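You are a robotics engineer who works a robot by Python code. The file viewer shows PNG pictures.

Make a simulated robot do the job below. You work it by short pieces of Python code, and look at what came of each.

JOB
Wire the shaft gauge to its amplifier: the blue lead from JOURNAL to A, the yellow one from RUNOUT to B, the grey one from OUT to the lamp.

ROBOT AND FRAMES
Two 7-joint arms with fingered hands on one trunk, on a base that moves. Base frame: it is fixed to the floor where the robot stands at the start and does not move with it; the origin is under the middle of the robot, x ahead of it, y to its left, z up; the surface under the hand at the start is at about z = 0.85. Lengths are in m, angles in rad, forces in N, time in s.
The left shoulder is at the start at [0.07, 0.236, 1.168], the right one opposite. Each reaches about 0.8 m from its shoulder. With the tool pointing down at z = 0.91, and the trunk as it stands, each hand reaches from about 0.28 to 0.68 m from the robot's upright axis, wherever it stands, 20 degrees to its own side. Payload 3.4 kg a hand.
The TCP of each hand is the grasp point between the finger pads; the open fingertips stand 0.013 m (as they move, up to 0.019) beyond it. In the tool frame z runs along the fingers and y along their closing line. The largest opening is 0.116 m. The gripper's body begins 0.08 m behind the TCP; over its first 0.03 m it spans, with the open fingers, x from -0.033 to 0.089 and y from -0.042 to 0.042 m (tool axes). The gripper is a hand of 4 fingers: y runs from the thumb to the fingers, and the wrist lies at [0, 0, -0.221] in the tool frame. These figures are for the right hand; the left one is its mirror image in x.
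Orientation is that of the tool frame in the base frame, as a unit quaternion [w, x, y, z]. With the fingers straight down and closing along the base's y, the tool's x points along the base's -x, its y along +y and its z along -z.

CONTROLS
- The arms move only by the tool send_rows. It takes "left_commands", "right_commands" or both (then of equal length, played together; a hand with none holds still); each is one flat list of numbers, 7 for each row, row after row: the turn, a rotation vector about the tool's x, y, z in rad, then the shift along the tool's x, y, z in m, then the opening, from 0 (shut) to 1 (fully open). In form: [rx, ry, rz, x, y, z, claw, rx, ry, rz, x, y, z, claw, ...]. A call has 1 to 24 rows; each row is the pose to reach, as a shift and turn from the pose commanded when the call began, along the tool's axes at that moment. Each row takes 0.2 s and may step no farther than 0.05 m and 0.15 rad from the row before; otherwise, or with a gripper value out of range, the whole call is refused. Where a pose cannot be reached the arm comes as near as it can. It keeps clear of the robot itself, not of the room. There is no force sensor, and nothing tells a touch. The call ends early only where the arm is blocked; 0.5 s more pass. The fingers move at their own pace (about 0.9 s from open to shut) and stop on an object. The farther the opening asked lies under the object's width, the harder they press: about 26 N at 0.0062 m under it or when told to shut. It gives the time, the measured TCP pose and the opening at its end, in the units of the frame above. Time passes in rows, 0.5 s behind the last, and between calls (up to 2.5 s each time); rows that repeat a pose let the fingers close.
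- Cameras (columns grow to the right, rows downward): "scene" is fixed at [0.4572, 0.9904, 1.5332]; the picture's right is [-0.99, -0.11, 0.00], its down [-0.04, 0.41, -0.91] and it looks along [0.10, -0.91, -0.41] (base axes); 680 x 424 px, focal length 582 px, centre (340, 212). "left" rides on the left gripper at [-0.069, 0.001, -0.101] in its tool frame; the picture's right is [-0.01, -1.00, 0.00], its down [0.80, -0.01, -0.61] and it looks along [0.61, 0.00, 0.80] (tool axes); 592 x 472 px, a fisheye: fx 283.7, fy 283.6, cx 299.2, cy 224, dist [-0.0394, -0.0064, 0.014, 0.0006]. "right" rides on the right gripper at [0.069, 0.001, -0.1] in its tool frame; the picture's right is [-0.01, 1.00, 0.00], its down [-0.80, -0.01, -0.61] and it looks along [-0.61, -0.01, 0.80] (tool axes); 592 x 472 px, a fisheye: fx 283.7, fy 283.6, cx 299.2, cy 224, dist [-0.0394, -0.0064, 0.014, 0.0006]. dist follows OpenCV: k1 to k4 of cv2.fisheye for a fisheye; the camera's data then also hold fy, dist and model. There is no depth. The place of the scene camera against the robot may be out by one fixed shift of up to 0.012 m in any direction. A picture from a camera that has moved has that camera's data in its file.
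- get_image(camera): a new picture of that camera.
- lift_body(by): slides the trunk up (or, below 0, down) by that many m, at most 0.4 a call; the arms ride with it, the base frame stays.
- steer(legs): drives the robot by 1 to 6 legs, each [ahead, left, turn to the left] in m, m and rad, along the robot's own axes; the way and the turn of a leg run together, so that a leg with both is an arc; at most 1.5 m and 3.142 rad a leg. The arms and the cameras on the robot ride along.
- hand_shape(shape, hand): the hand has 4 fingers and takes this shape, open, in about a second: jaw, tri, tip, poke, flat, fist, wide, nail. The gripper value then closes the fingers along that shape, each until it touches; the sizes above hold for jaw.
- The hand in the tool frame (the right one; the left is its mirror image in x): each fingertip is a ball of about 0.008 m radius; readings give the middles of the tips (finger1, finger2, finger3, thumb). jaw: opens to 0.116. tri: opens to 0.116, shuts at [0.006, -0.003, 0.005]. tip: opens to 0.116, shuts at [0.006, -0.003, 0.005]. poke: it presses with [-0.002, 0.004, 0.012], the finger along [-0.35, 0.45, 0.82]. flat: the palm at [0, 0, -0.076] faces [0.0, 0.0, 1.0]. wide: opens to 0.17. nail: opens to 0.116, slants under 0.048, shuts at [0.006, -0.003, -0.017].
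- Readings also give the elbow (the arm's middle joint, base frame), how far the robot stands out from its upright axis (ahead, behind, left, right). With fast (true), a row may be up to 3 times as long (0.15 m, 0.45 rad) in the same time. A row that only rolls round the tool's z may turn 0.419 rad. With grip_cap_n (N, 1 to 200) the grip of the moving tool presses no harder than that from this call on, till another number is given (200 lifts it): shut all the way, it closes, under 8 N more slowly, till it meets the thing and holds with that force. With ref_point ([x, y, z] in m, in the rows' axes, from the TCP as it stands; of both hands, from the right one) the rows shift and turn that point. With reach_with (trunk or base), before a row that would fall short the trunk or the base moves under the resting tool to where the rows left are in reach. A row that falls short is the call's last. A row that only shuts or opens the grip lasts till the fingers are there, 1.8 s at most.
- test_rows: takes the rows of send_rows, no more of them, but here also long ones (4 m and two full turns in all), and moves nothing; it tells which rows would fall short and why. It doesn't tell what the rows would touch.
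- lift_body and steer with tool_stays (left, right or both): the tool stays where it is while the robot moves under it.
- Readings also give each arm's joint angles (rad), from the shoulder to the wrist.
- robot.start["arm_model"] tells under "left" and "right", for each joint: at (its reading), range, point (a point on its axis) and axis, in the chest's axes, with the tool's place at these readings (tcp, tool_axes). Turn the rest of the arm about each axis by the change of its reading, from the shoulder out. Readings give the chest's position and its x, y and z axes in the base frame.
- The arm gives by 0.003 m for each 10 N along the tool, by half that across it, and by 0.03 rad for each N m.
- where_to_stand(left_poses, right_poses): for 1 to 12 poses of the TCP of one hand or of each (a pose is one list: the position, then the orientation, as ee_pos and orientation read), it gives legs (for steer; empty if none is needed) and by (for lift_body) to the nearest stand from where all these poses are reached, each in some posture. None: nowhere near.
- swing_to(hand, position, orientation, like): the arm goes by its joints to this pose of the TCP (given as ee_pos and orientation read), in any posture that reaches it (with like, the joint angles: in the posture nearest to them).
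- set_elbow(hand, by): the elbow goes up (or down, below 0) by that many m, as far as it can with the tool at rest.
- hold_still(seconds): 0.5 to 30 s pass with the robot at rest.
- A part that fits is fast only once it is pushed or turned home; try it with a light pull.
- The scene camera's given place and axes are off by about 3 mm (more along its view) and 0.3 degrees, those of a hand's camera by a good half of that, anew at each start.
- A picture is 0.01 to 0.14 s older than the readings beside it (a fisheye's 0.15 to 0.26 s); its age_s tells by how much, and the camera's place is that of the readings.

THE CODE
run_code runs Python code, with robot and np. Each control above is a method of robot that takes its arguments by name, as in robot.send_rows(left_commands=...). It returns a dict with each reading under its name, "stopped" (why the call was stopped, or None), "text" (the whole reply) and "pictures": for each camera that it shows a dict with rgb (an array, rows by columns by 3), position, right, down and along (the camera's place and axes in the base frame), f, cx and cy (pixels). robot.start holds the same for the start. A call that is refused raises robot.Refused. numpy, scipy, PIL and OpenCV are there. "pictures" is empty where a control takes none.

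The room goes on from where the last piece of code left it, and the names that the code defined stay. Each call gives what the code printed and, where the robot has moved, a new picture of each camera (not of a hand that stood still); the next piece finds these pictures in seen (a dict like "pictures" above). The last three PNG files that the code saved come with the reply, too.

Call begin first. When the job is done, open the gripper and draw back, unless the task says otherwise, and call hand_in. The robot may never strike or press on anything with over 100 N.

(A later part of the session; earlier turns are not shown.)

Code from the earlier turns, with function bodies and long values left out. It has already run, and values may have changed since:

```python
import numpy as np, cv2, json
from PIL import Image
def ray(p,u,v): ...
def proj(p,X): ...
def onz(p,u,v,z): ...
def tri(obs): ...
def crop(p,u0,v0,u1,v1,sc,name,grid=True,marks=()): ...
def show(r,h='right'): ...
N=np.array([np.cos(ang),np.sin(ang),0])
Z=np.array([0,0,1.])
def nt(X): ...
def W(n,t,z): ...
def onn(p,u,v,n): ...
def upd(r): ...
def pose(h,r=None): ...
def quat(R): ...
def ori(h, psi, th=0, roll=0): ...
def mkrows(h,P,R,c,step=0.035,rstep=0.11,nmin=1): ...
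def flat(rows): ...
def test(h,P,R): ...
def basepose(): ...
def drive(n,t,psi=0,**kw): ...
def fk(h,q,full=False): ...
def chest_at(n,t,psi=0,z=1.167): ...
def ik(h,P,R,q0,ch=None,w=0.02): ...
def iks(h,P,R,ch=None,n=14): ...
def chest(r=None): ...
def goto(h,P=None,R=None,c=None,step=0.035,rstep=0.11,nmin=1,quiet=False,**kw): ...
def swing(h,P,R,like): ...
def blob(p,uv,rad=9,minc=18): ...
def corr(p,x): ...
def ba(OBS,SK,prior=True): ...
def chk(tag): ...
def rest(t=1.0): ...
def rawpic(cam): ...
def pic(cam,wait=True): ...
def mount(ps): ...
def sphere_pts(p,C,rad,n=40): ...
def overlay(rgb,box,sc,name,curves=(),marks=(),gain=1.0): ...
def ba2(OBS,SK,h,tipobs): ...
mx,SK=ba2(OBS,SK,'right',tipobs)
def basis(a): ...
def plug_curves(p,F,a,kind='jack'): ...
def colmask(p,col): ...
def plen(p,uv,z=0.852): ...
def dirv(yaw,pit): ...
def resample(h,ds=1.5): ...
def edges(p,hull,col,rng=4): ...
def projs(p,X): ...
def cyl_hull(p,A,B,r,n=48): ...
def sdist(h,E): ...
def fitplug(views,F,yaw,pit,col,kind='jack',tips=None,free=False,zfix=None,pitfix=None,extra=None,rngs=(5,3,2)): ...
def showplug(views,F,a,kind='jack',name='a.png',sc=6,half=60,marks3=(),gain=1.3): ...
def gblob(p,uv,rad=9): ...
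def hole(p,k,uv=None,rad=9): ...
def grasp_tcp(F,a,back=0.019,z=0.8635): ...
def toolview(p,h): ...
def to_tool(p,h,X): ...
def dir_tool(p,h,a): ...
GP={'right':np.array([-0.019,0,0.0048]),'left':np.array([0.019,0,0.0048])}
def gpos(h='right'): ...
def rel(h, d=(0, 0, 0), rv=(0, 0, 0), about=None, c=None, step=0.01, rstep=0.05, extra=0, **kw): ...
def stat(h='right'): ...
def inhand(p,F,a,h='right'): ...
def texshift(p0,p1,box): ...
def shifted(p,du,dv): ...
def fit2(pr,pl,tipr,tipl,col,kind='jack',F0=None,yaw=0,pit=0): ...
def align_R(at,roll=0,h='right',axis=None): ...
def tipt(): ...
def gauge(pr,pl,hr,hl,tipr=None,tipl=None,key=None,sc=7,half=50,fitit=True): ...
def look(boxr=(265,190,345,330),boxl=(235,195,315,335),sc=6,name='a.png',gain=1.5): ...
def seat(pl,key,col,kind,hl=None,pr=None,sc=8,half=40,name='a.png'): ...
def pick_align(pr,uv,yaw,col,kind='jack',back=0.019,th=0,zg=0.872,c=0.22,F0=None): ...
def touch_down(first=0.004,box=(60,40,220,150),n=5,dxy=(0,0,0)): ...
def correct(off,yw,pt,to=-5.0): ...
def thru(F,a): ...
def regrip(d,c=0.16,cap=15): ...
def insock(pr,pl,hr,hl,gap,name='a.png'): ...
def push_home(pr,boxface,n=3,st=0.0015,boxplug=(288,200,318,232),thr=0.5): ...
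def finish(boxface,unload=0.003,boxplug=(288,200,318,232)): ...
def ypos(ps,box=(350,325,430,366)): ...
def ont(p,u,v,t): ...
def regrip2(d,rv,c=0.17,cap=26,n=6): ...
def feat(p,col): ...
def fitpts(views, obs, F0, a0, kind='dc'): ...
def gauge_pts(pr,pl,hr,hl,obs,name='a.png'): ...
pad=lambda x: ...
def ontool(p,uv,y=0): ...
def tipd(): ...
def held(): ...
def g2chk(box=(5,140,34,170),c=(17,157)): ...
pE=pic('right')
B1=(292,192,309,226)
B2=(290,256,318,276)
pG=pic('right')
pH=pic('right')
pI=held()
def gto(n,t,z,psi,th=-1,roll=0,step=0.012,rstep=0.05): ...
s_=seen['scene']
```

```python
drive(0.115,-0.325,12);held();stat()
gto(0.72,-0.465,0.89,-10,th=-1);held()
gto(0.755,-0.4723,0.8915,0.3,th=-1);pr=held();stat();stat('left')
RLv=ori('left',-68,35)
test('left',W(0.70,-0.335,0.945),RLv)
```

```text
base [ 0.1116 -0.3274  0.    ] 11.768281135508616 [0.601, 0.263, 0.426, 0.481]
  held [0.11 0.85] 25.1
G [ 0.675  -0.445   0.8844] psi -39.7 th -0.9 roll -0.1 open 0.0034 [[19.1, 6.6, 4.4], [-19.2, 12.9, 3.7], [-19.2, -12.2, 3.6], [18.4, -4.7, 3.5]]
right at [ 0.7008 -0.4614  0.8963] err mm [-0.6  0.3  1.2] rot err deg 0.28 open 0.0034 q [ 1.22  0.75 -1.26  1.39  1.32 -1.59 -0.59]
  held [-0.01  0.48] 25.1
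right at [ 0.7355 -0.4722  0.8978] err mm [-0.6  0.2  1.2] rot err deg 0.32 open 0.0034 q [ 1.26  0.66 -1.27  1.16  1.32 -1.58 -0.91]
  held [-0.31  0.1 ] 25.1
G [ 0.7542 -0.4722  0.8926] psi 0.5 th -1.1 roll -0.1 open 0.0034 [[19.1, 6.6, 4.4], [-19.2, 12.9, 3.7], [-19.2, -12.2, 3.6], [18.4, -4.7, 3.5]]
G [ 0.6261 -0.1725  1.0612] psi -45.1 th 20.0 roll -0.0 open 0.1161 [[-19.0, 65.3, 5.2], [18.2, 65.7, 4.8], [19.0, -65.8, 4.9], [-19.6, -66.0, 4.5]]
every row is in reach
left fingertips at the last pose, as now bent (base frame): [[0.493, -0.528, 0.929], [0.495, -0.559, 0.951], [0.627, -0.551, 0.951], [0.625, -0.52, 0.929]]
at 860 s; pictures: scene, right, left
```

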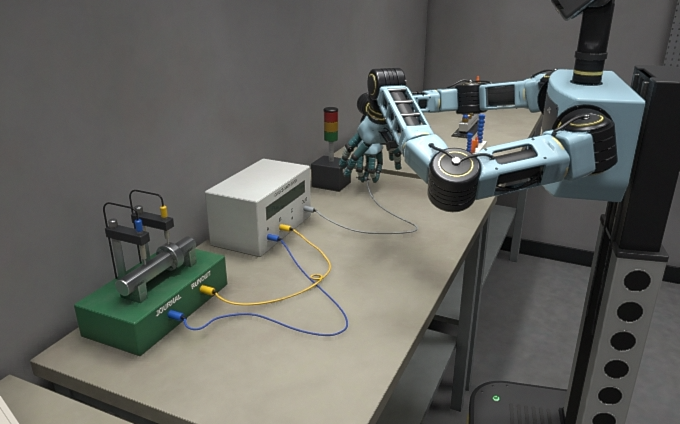

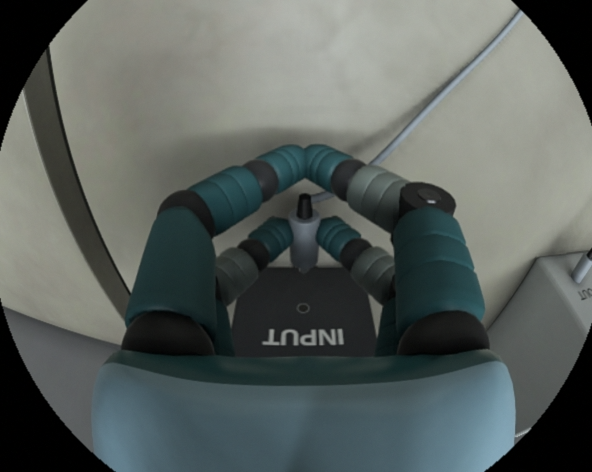

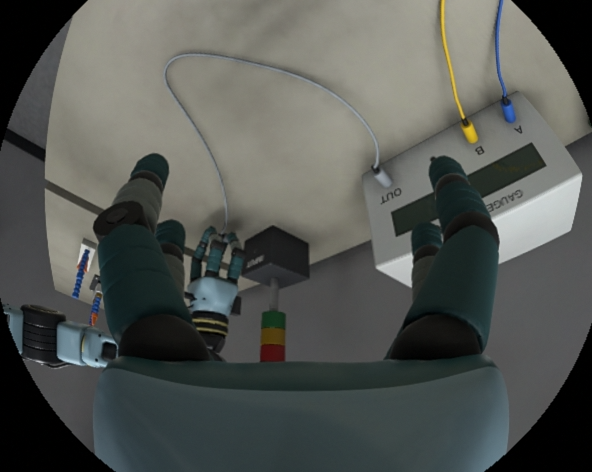

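```python
gto(0.768,-0.4723,0.8905,0.5,th=-1,roll=24,step=0.005);held()
goto('left',W(0.66,-0.29,1.0),RLv)
goto('left',W(0.70,-0.335,0.945),RLv,step=0.02)
pr,pl=look((265,185,345,315),(290,170,400,280),sc=7,gain=2.2)
print(proj(pr,SK['L']),proj(pl,SK['L']))
```

```text
right at [ 0.7509 -0.4756  0.8939] err mm [ 1.8 -1.  -1.3] rot err deg 0.46 open 0.0034 q [ 1.12  0.76 -1.06  1.06  1.59 -1.41 -1.19]
  held [ 0.35 -0.12] 25.1
left at [ 0.6615 -0.2909  0.9989] err mm [ 1.5 -0.9 -1.1] rot err deg 0.11 open 0.1161 q [ 1.2   0.23 -1.07  1.36 -1.78  1.31  1.15]
left at [ 0.7002 -0.3355  0.9442] err mm [ 0.2 -0.5 -0.8] rot err deg 0.11 open 0.1161 q [ 1.2   0.   -1.12  1.   -1.81  1.18  1.  ]
G [ 0.7698 -0.4734  0.8896] psi 1.0 th -0.5 roll 23.9 open 0.0034 [[19.1, 6.6, 4.4], [-19.2, 12.9, 3.7], [-19.2, -12.2, 3.6], [18.4, -4.7, 3.5]]
[302.8034 293.8355] [350.9528 218.1614]
at 868 s; pictures: scene, right, left, a.png
```

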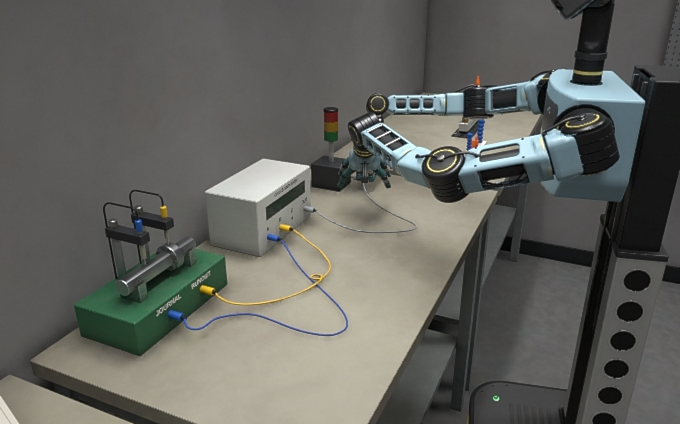

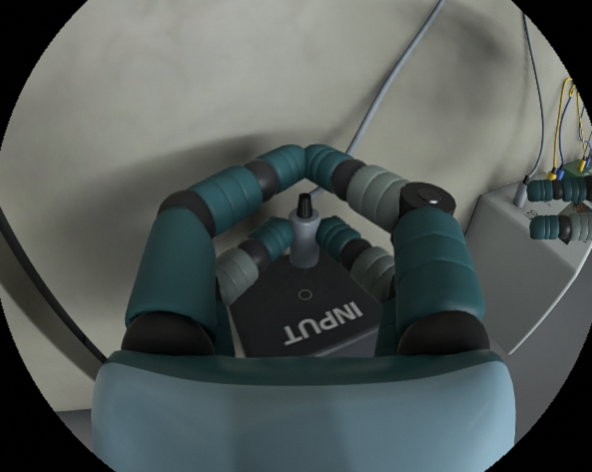

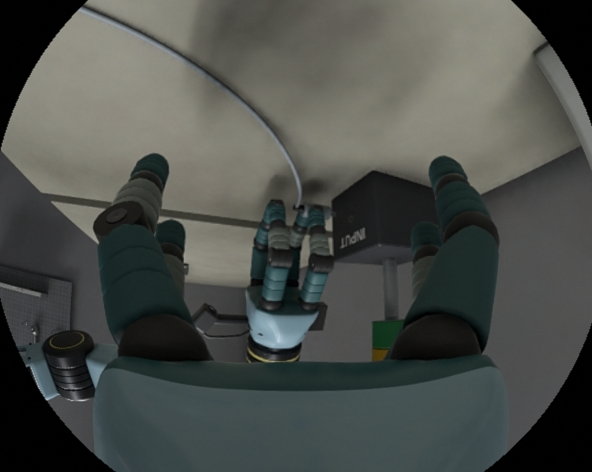

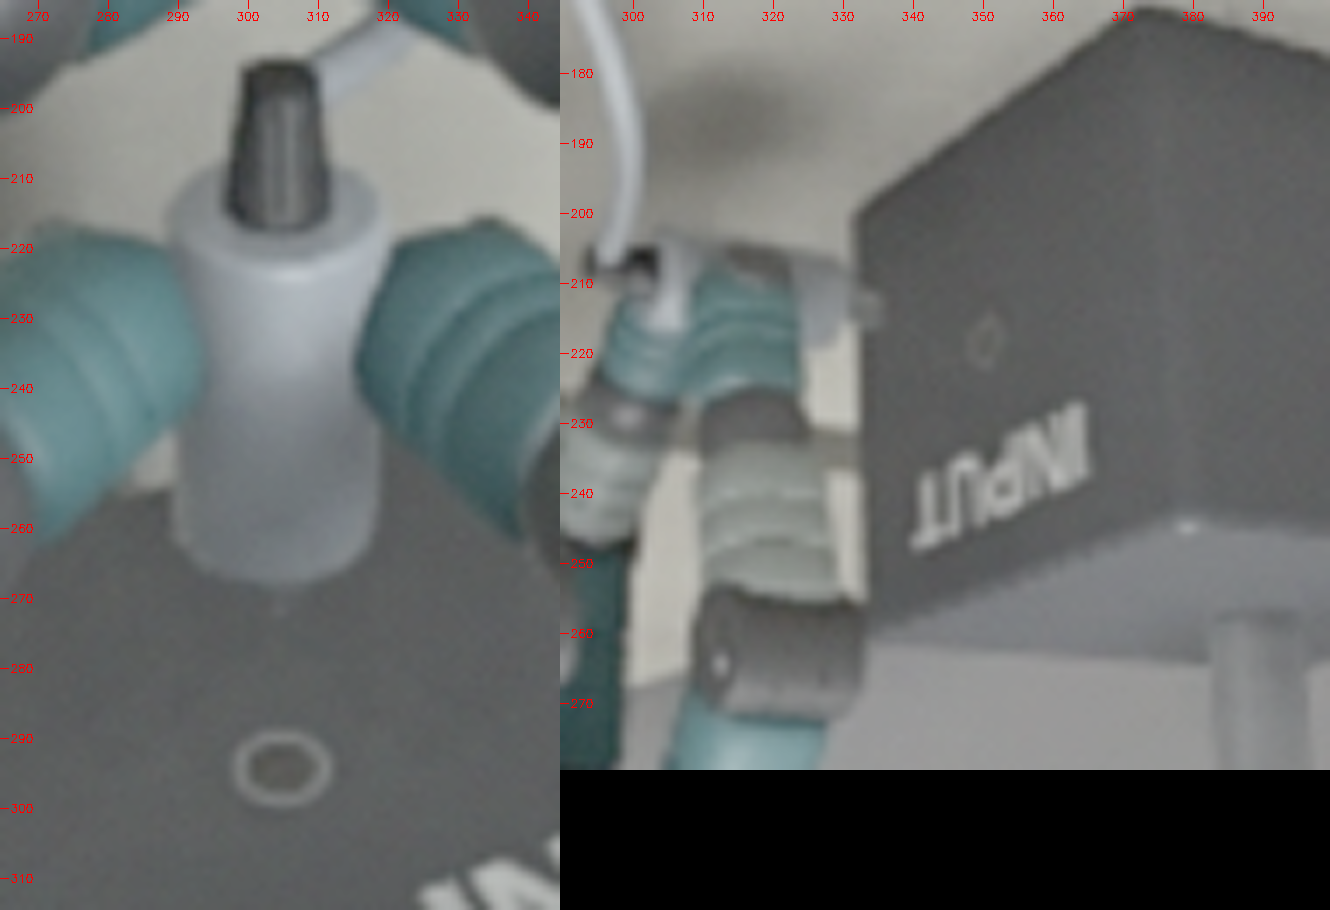

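```python
pl_g=pl;pr_g=pr
hr=(305.0,294.4);hl=(350.4,218.2)
off,yw,pt=gauge_pts(pr,pl,hr,hl,[[(0.00675,(303.6,267.3)),(-0.0375,(304.6,196.8)),(-0.0275,(304.3,215.5))],[(0.00675,(333.4,213.7)),(0,(328.3,212.9))]],name='b.png')
correct(off,0,0,to=-6)
pr,pl=look((275,235,335,305),(315,190,375,250),sc=12,gain=2.4)
```

```text
hole [ 0.8156 -0.4715  0.8909] [[-0.3, -0.9], [0.3, 0.4]]
F [ 0.7882 -0.4717  0.8885] yaw -0.0 pitch 0.5 res [ 0.1  0.3 -0.   0.1  0.1 -0.1  0.1 -0.1 -0.5 -0.3]
TIP minus hole [-17.9  -0.2  -2.3]
  pinch is 18.7 mm behind front; axis off the pinch (tool)  [-0.1  0.5  2.3] axis in tool [-0.9997 -0.0077 -0.0238]
G [ 0.7801 -0.4736  0.8921] psi 0.9 th -0.6 roll 24.0 open 0.0034 [[19.1, 6.6, 4.4], [-19.2, 12.9, 3.7], [-19.2, -12.2, 3.6], [18.4, -4.7, 3.5]]
at 871 s; pictures: scene, right, b.png, a.png
```

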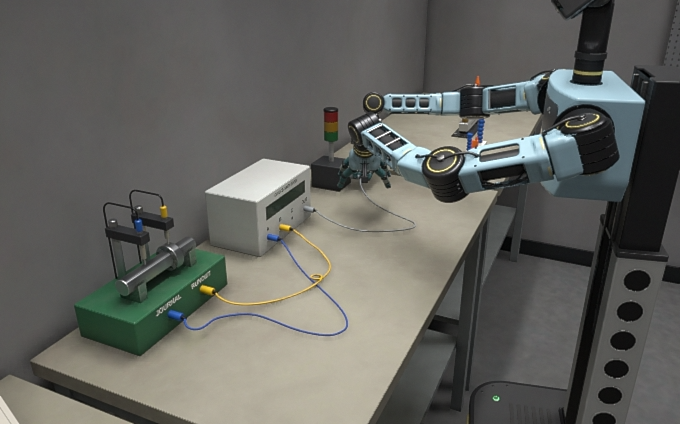

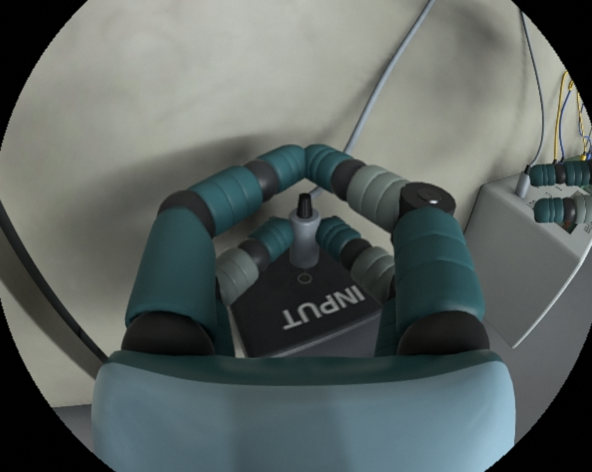

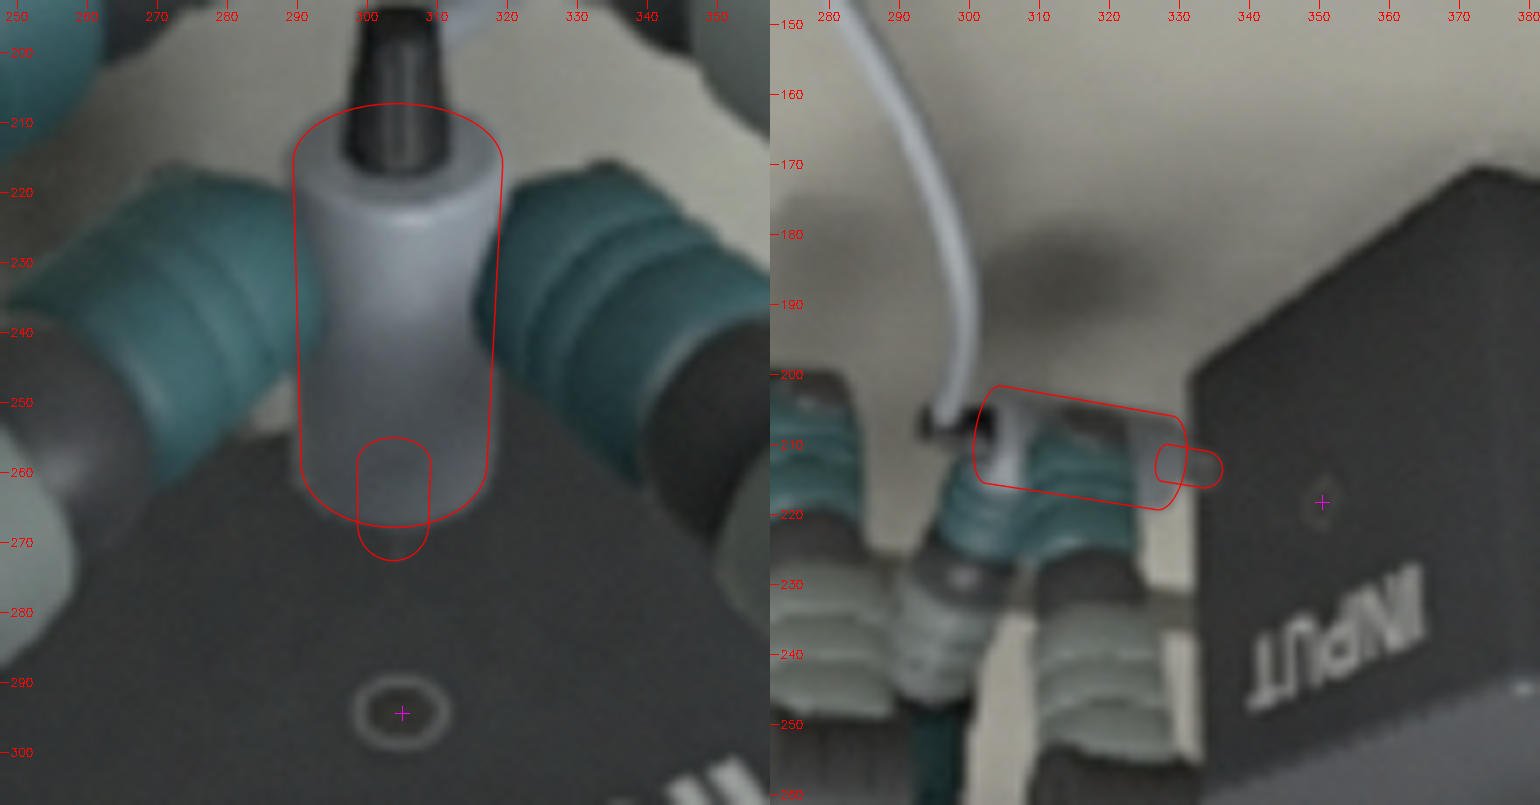

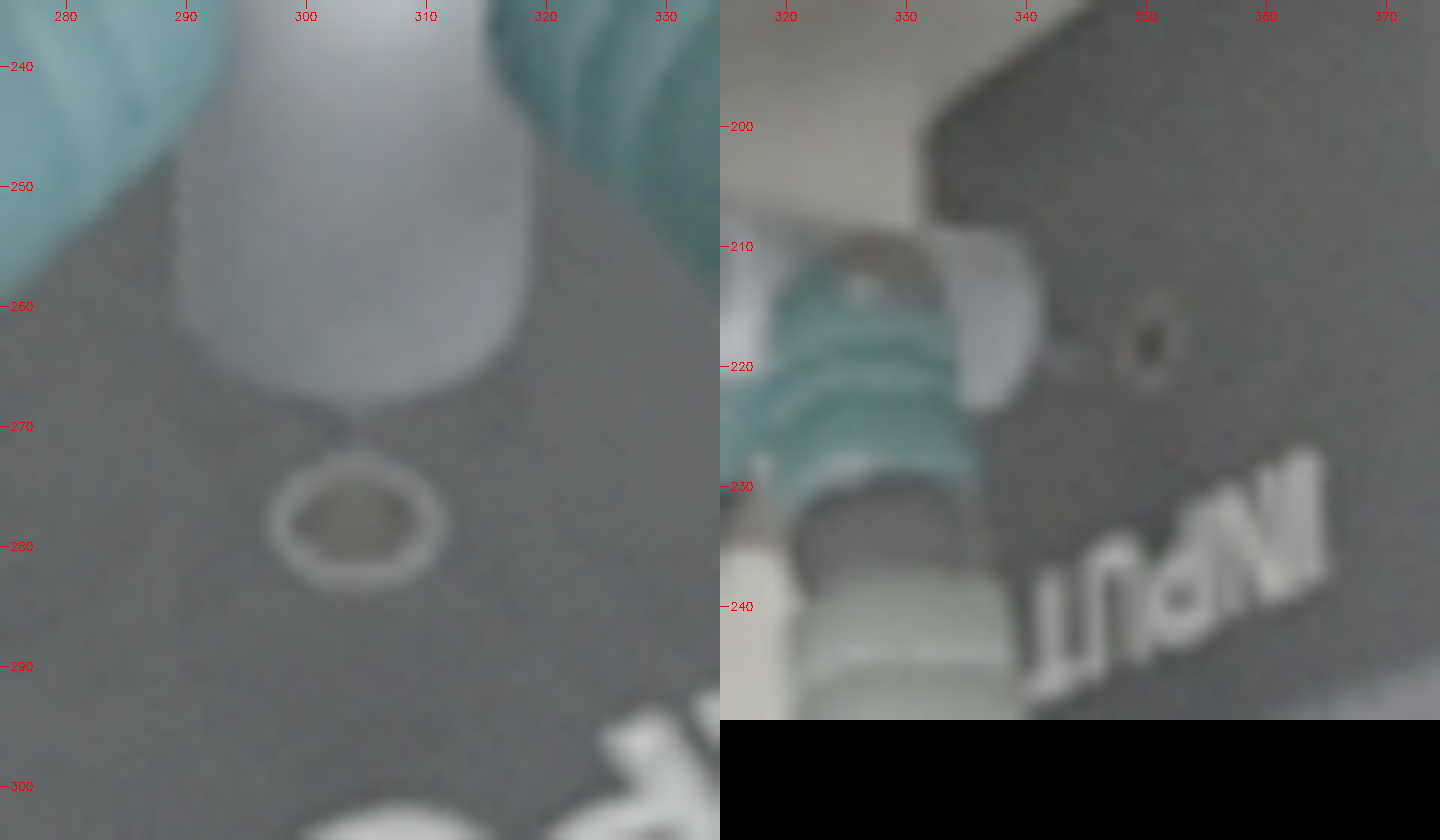

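```python
hr=(304.3,278.1);hl=(350.3,218.1)
off,yw,pt=gauge_pts(pr,pl,hr,hl,[[(0.00675,(303.7,267.4)),(-0.0375,(304.6,196.8)),(-0.0275,(304.3,215.5))],[(0.00675,(343.4,217.1)),(0,(338.2,216.3))]],name='b.png')
assert abs(off[1])<0.9 and abs(off[2])<0.9
rel('right',c=0.0,extra=3,grip_cap_n=20);held()
rel('right',W((-2-off[0])/1000,-off[1]/1500,-off[2]/1500),step=0.0015)
p0=pic('right');stat()
rel('right',N*0.004,step=0.001)
pr,pl=look((270,185,340,305),(300,180,380,260),sc=8,gain=2.2)
BF=(280,285,365,330);BL=(352,222,372,248)
print('plug',texshift(p0,pr,B1),'face',texshift(p0,pr,BF),tipd(),'lamp',texshift(pl_g,pl,BL))
```

```text
hole [ 0.8154 -0.4719  0.8902] [[-0.0, -0.0], [0.0, 0.0]]
F [ 0.8001 -0.4722  0.8899] yaw -0.3 pitch 1.3 res [ 0.1  0.2 -0.   0.2  0.1 -0.2 -0.  -0.1 -0.3 -0.3]
TIP minus hole [-5.8 -0.4 -0.1]
  pinch is 19.8 mm behind front; axis off the pinch (tool)  [-0.1  0.7  3.3] axis in tool [-0.9992 -0.0058 -0.0407]
  held [ 0.3  -0.28] 23.5
G [ 0.7847 -0.4739  0.8928] psi 0.9 th -0.6 roll 24.0 open 0.0033 [[19.1, 6.6, 4.4], [-19.2, 12.9, 3.7], [-18.5, -10.6, 4.4], [19.3, -3.9, 3.3]]
G [ 0.7889 -0.4724  0.8904] psi 0.9 th -0.6 roll 24.0 open 0.0033 [[19.1, 6.6, 4.4], [-19.2, 12.9, 3.7], [-18.5, -10.6, 4.4], [19.3, -3.9, 3.3]]
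plug [-0.09 -0.39] face [ 0.18 -4.07] 23.5 lamp [ 0.17 -0.15]
at 877 s; pictures: scene, right, b.png, a.png
```

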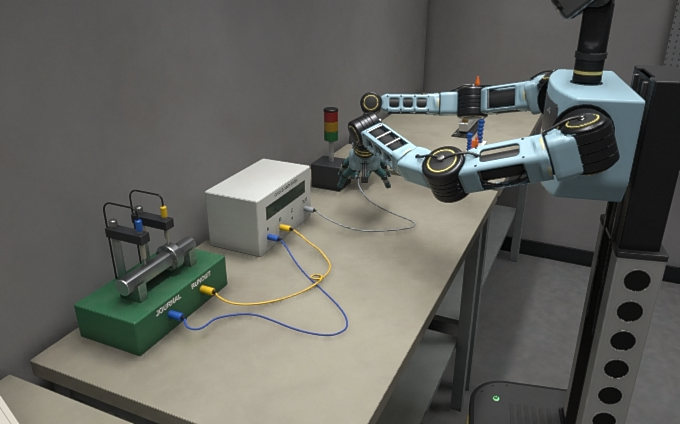

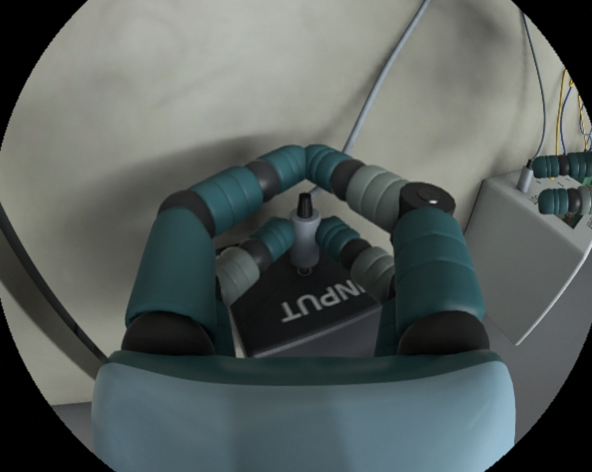

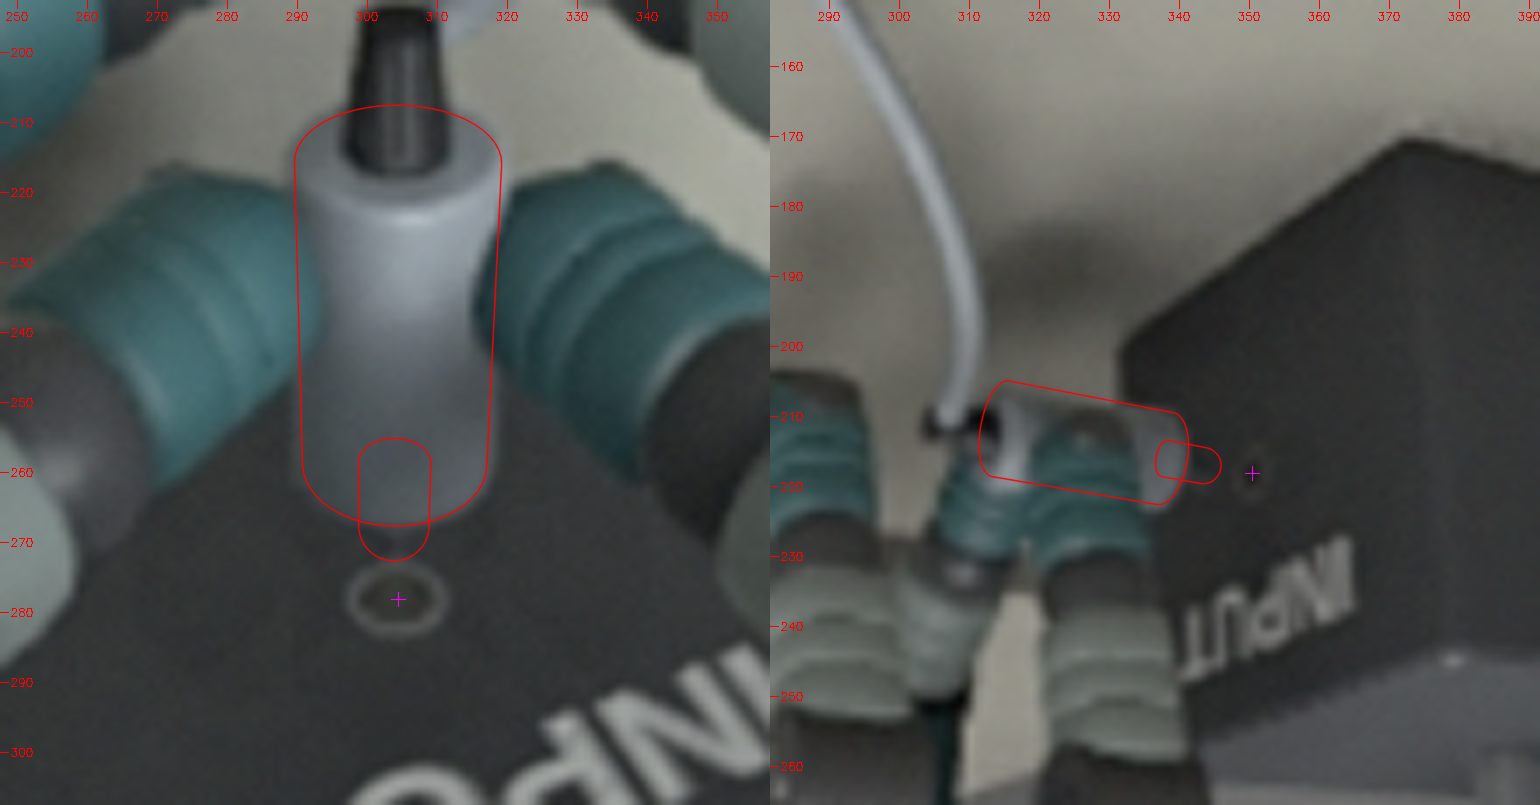

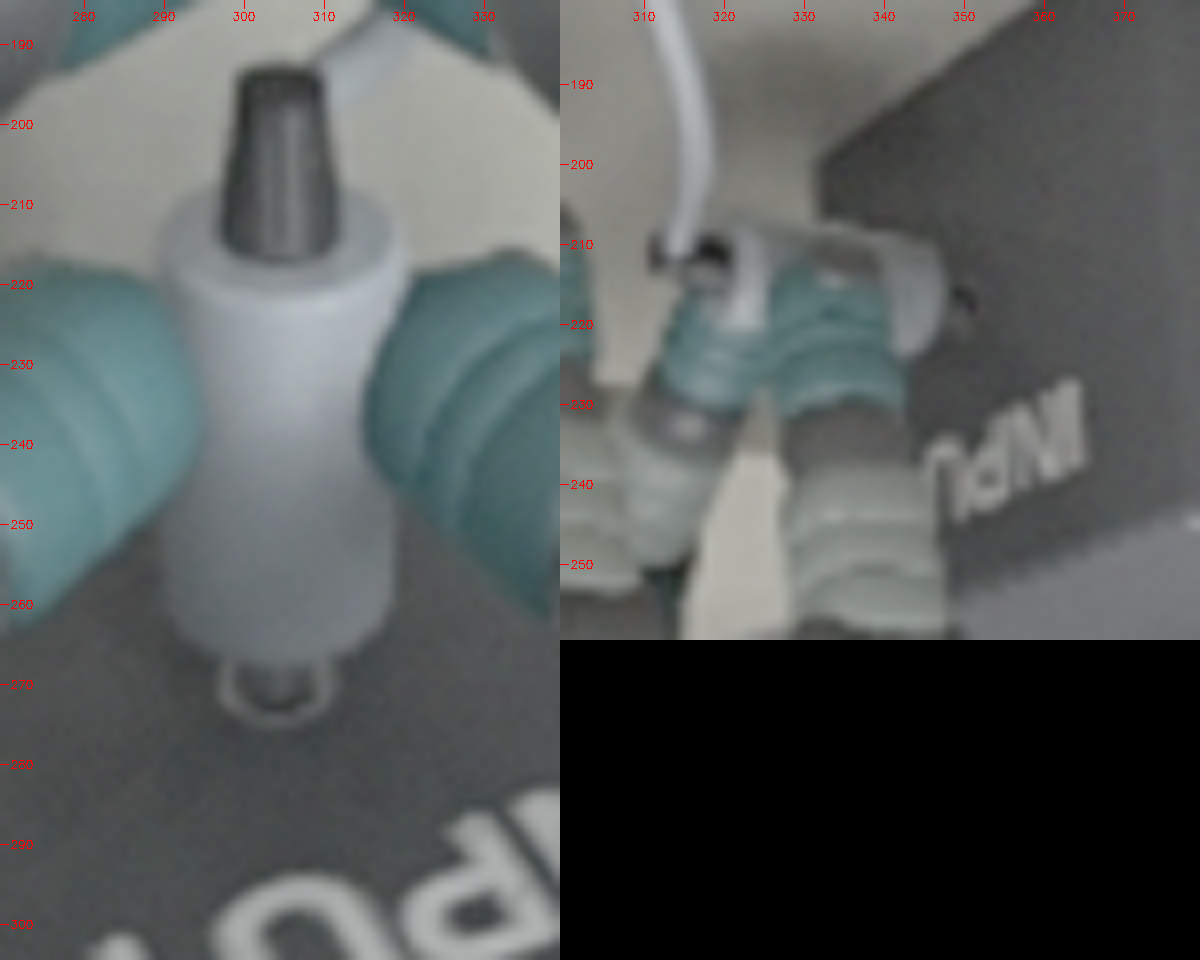

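```python
BL=(360,162,392,188);BL2=(372,236,400,270)
def pushlog(n,st=0.0015):
    global pr
    for i in range(n):
        rel('right',N*st,step=st/2);p1=pic('right');l1=pic('left',False)
        sf=texshift(pr,p1,BF);sp=texshift(pr,p1,B1);sl=texshift(pl_g,l1,BL);sl2=texshift(pl_g,l1,BL2)
        print('face',sf,'plug',sp,'G',nt(gpos()),'lamp',sl,sl2);pr=p1
        if sp is None or abs(sp[1])>1.2 or sl is None or np.hypot(*sl)>1.8: break
BF=(280,280,350,325)
pushlog(3)
rel('right',c=0.0,extra=3,grip_cap_n=26);pr=pic('right')
pushlog(3)
pr,pl=look((270,185,340,305),(300,160,400,270),sc=7,gain=2.2)
```

```text
face [-0.46 -2.39] plug [ 0.21 -0.13] G [ 0.79   -0.474   0.8913] lamp [-0.09 -0.09] [ 0.31 -0.29]
face [ 0.49 -0.89] plug [-0.13 -0.36] G [ 0.7915 -0.4731  0.8921] lamp [ 0.08 -0.38] [ 0.62 -0.7 ]
face [-0.05 -1.24] plug [ 0.05 -0.24] G [ 0.792  -0.4727  0.8906] lamp [ 0.03 -0.42] [ 0.69 -0.82]
face [ 0.21 -1.06] plug [-0.05 -0.22] G [ 0.793  -0.4722  0.8919] lamp [ 0.29 -0.72] [ 0.83 -0.92]
face [-0.27 -1.52] plug [ 0.08 -0.15] G [ 0.7929 -0.4729  0.8911] lamp [ 0.46 -0.79] [ 1.05 -1.09]
face [-0.53 -1.07] plug [ 0.15 -0.51] G [ 0.7949 -0.4729  0.8912] lamp [ 0.57 -0.86] [ 1.34 -1.3 ]
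G [ 0.796  -0.4725  0.8919] psi 1.0 th -0.9 roll 23.9 open 0.0037 [[19.0, 5.3, 3.1], [-19.4, 11.8, 4.0], [-18.5, -10.6, 4.4], [19.3, -3.9, 3.3]]
at 889 s; pictures: scene, right, a.png
```

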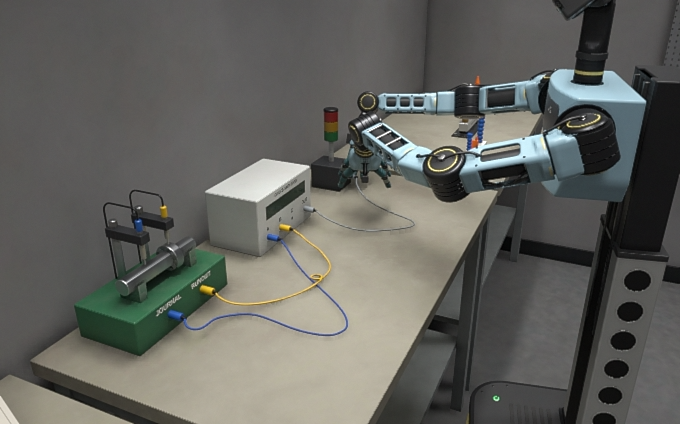

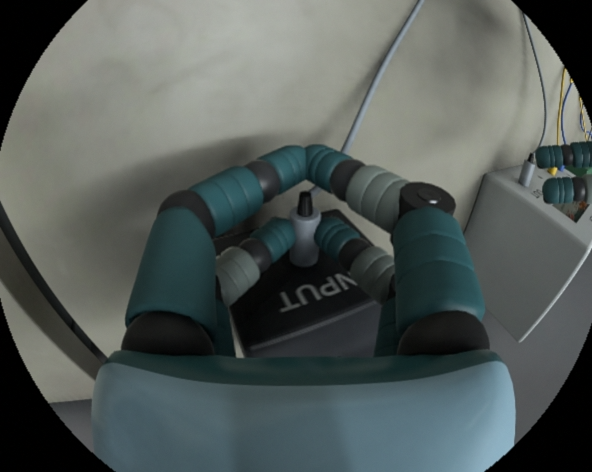

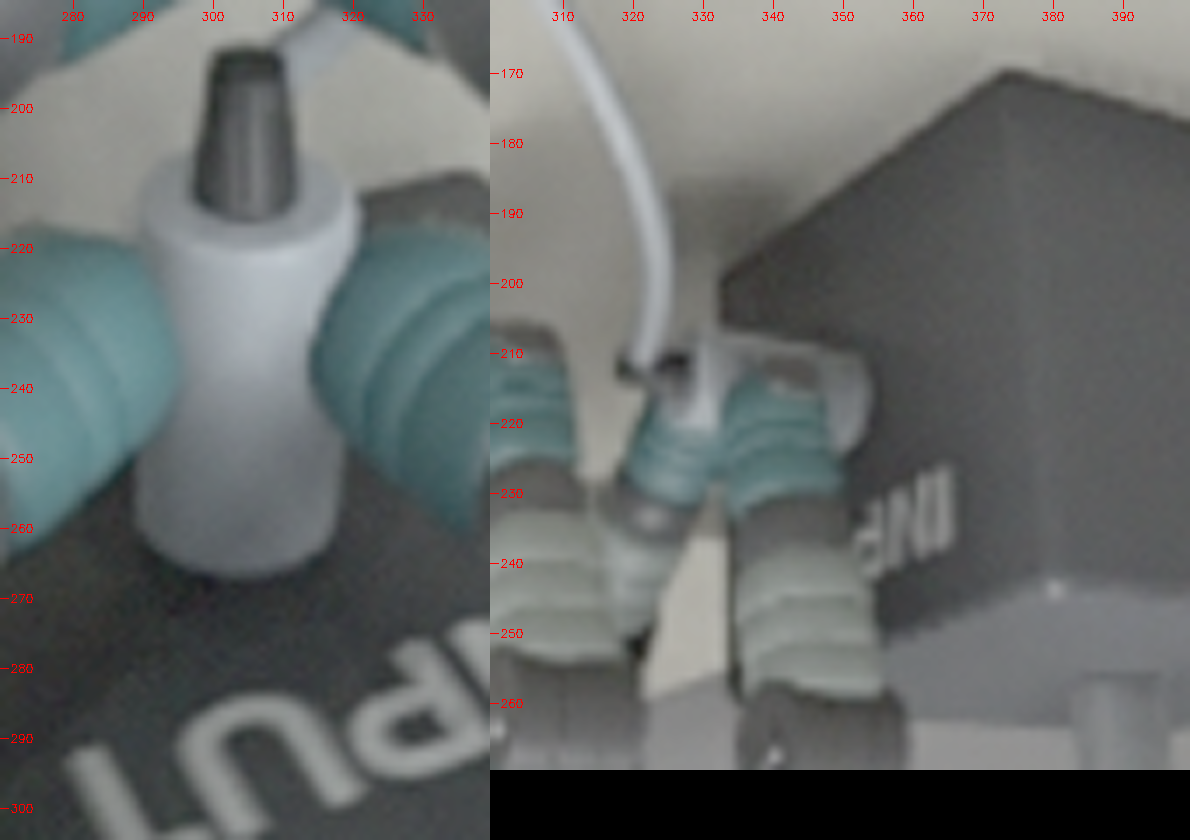

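```python
BF=(278,272,345,318)
pushlog(2,0.0012)
pr,pl=look((270,185,340,305),(325,190,385,260),sc=9,gain=2.2)
```

```text
face [ 0.21 -0.63] plug [-0.09 -0.04] G [ 0.796  -0.4727  0.8922] lamp [ 0.42 -0.75] [ 1.04 -1.09]
face [ 0.95 -2.53] plug [-0.2 -0.1] G [ 0.7967 -0.4728  0.8919] lamp [ 0.33 -0.75] [ 0.96 -1.12]
G [ 0.7967 -0.4728  0.8919] psi 1.2 th -0.8 roll 24.0 open 0.0037 [[19.0, 5.3, 3.1], [-19.4, 11.8, 4.0], [-18.5, -10.6, 4.4], [19.3, -3.9, 3.3]]
at 893 s; pictures: scene, a.png
```

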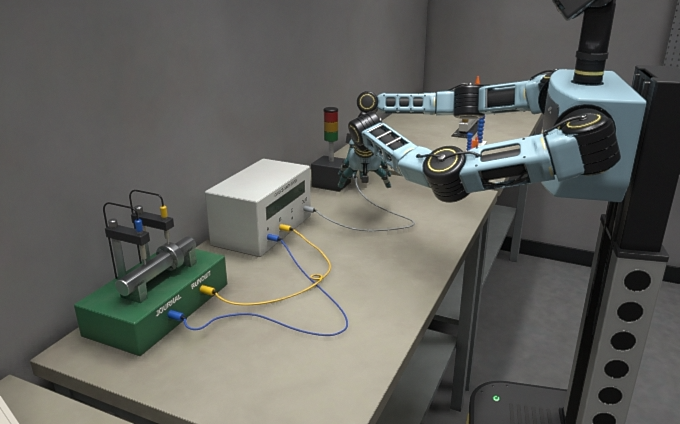

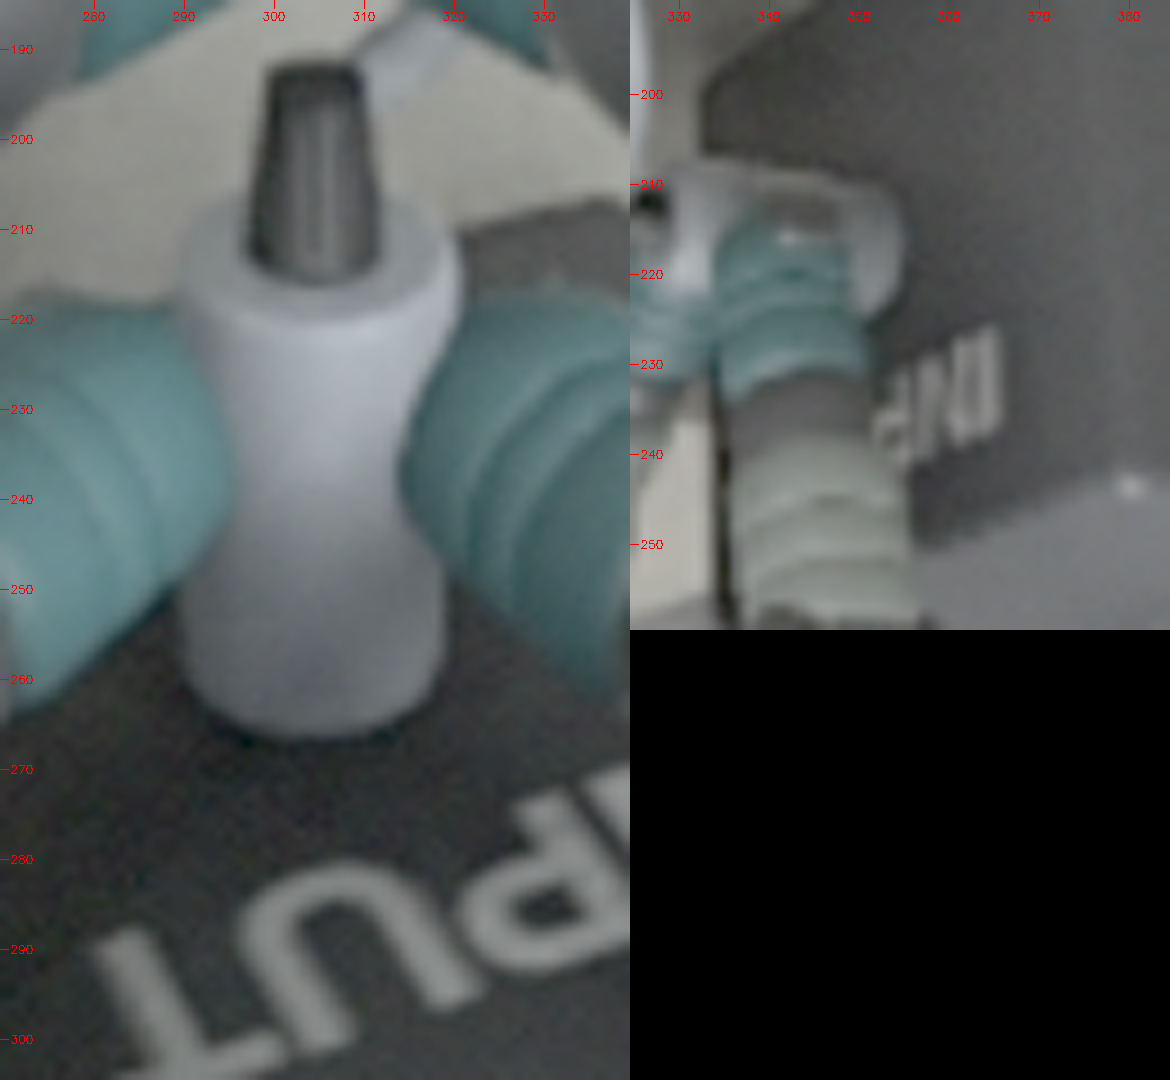

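```python
pushlog(3,0.001)
pr,pl=look((270,185,340,305),(325,190,385,260),sc=9,gain=2.2)
```

```text
face [-0.44 -0.84] plug [ 0.13 -0.21] G [ 0.7989 -0.4723  0.8924] lamp [ 0.44 -0.8 ] [ 1.14 -1.21]
face [-0.2  -0.16] plug [ 0.01 -0.29] G [ 0.799  -0.4721  0.8924] lamp [ 0.56 -0.86] [ 1.31 -1.34]
face [-0.28 -0.32] plug [-0.19 -0.3 ] G [ 0.7992 -0.472   0.8925] lamp [ 0.79 -1.  ] [ 1.55 -1.57]
G [ 0.7992 -0.472   0.8925] psi 1.1 th -1.1 roll 23.9 open 0.0037 [[19.0, 5.3, 3.1], [-19.4, 11.8, 4.0], [-18.5, -10.6, 4.4], [19.3, -3.9, 3.3]]
at 899 s; pictures: scene, a.png
```

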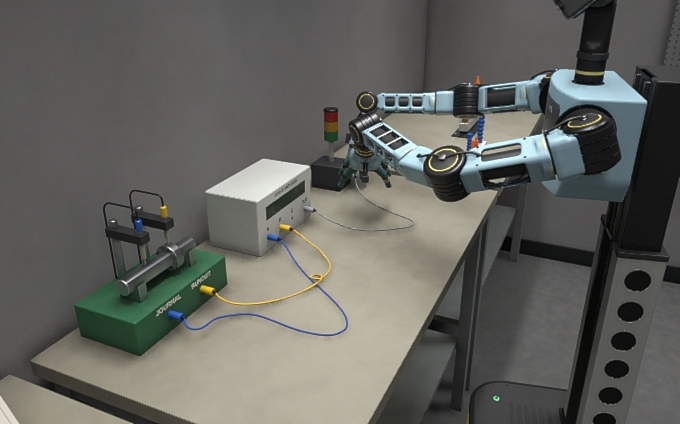

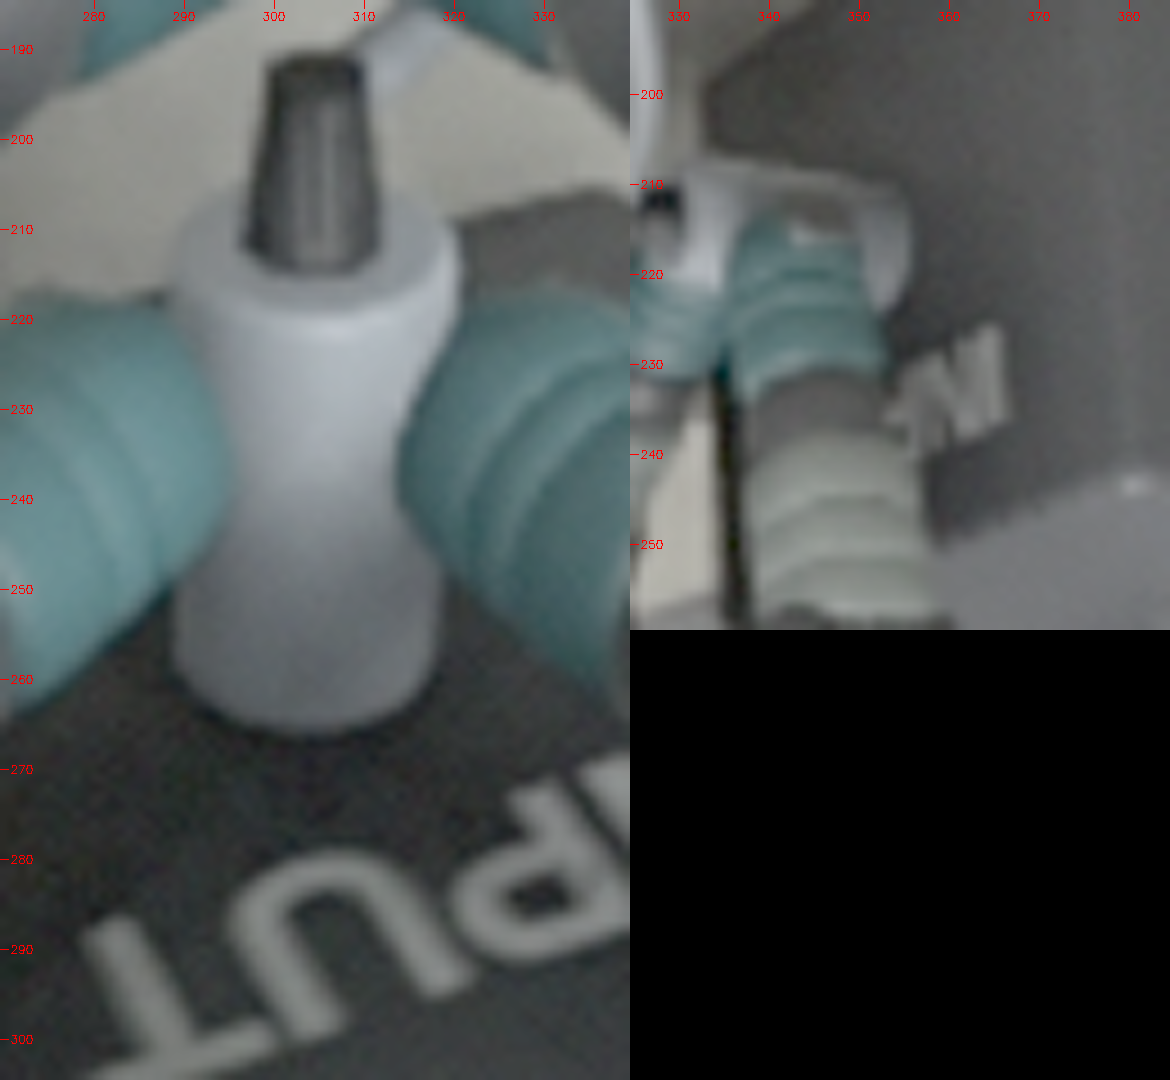

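```python
rel('right',-N*0.0058,step=0.001);stat()
rel('right',c=0.0,extra=3,grip_cap_n=1.5);p0=pic('right');l0=pic('left',False)
rel('right',-N*0.003,step=0.001);p1=pic('right');l1=pic('left',False)
print('light pull: face',texshift(p0,p1,BF),'plug',texshift(p0,p1,B1),'left view plug front',texshift(l0,l1,(351,206,362,226)),'lamp',texshift(l0,l1,BL2))
rel('right',c=0.25,extra=1,grip_cap_n=26)
_,Rr=pose('right')
rel('right',-N*0.014-Rr[:,2]*0.035,step=0.008)
pr=pic('right');pl=pic('left',False)
sl=texshift(pl_g,pl,BL2);print('lamp',texshift(pl_g,pl,BL),sl)
seat(pl,'L','grey','dc',hl=np.array((350.35,218.15))+sl,pr=pr,sc=9)
```

```text
G [ 0.7973 -0.4726  0.8918] psi 0.9 th -0.6 roll 23.8 open 0.0037 [[19.0, 5.3, 3.1], [-19.4, 11.8, 4.0], [-18.5, -10.6, 4.4], [19.3, -3.9, 3.3]]
light pull: face [0.61 5.77] plug [0.34 5.58] left view plug front [-0.21 -0.18] lamp [-0.73  0.16]
lamp [-0.39 -0.21] [-0.15 -0.51]
at 908 s; pictures: scene, right, a.png
```

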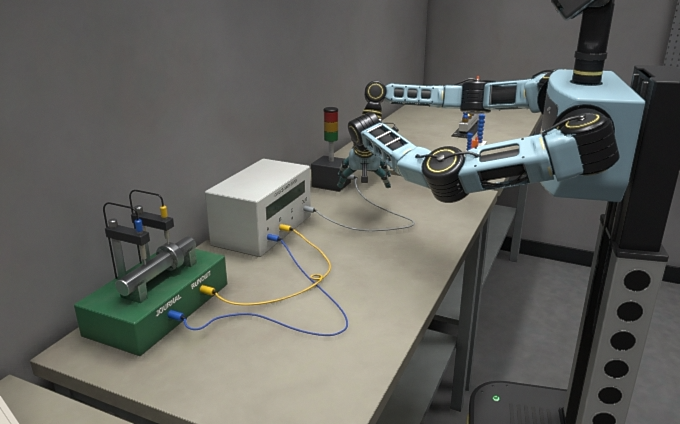

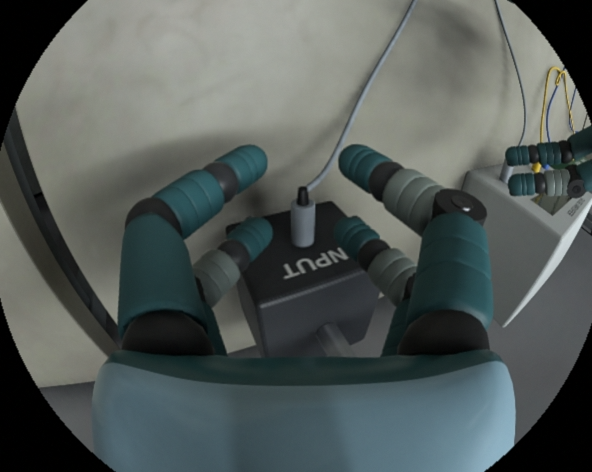

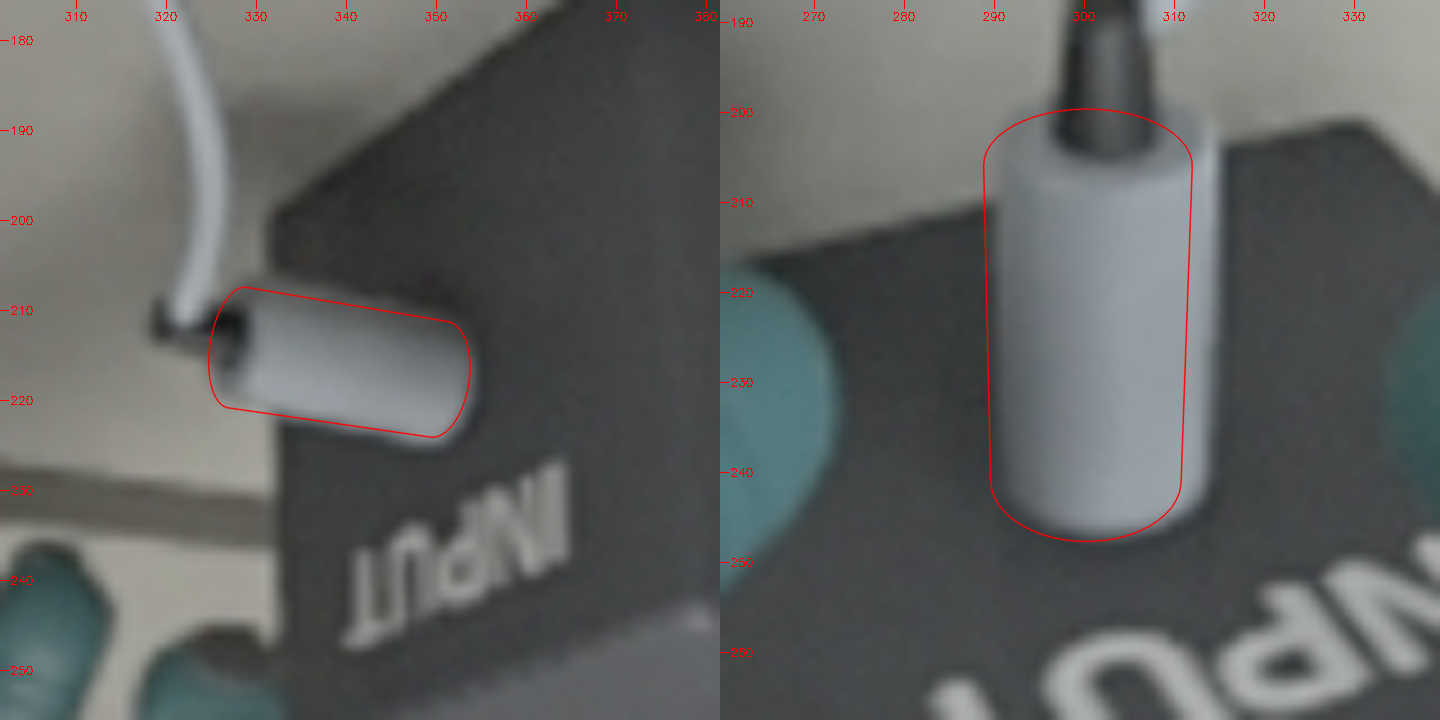

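```python
rel('right',-N*0.03+Z*0.05,step=0.02)
goto('right',W(0.62,-0.50,1.02),ori('right',0,0,0),c=1.0)
goto('left',W(0.66,-0.28,1.01),RLv)
goto('left',W(0.60,-0.15,1.04),ori('left',-45,20))
drive(0.06,-0.325,12)
drive(0.06,-0.05,12)
goto('left',W(0.67,0.10,1.0),ori('left',-60,35))
goto('left',W(0.70,0.06,0.965),ori('left',-62,35),step=0.02)
pl=pic('left');pr=pic('right',False)
ims=[]
for k,kind in (('A','jack'),('B','jack'),('OUT','dc')):
    c=proj(pl,SK[k]-N*0.01).astype(int);u0,v0=c[0]-35,c[1]-30
    ims.append(overlay(pl['rgb'],(u0,v0,u0+70,v0+60),8,None,plug_curves(pl,SK[k],N,kind)[:1],[proj(pl,SK['C'])],1.7))
Image.fromarray(np.hstack(ims)).save('a.png')
```

```text
right at [ 0.6202 -0.5013  1.0196] err mm [ 0.2 -1.3 -0.4] rot err deg 0.25 open 0.1154 q [ 1.34  1.05 -1.12  1.86  1.53 -1.83 -0.58]
left at [ 0.6598 -0.2787  1.0095] err mm [-0.2  1.3 -0.5] rot err deg 0.24 open 0.1161 q [ 1.22  0.26 -1.06  1.38 -1.76  1.33  1.15]
left at [ 0.6003 -0.1474  1.0386] err mm [ 0.3  2.6 -1.4] rot err deg 0.7 open 0.1161 q [ 1.28  0.6  -1.03  1.76 -1.77  1.61  1.62]
base [ 0.0634 -0.3271  0.    ] 12.226647371613275 [0.588, 0.263, 0.445, 0.533]
base [ 0.0565 -0.0541  0.    ] 13.200675623335673 [0.591, 0.263, 0.445, 0.533]
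left at [0.6708 0.0996 1.0027] err mm [ 0.8 -0.4  2.7] rot err deg 0.44 open 0.1161 q [ 1.27  0.28 -1.01  1.05 -1.71  1.32  0.92]
left at [0.7006 0.0607 0.9635] err mm [ 0.6  0.7 -1.5] rot err deg 0.75 open 0.1161 q [ 1.3   0.06 -1.04  0.71 -1.71  1.23  0.77]
at 922 s; pictures: scene, right, left, a.png
```

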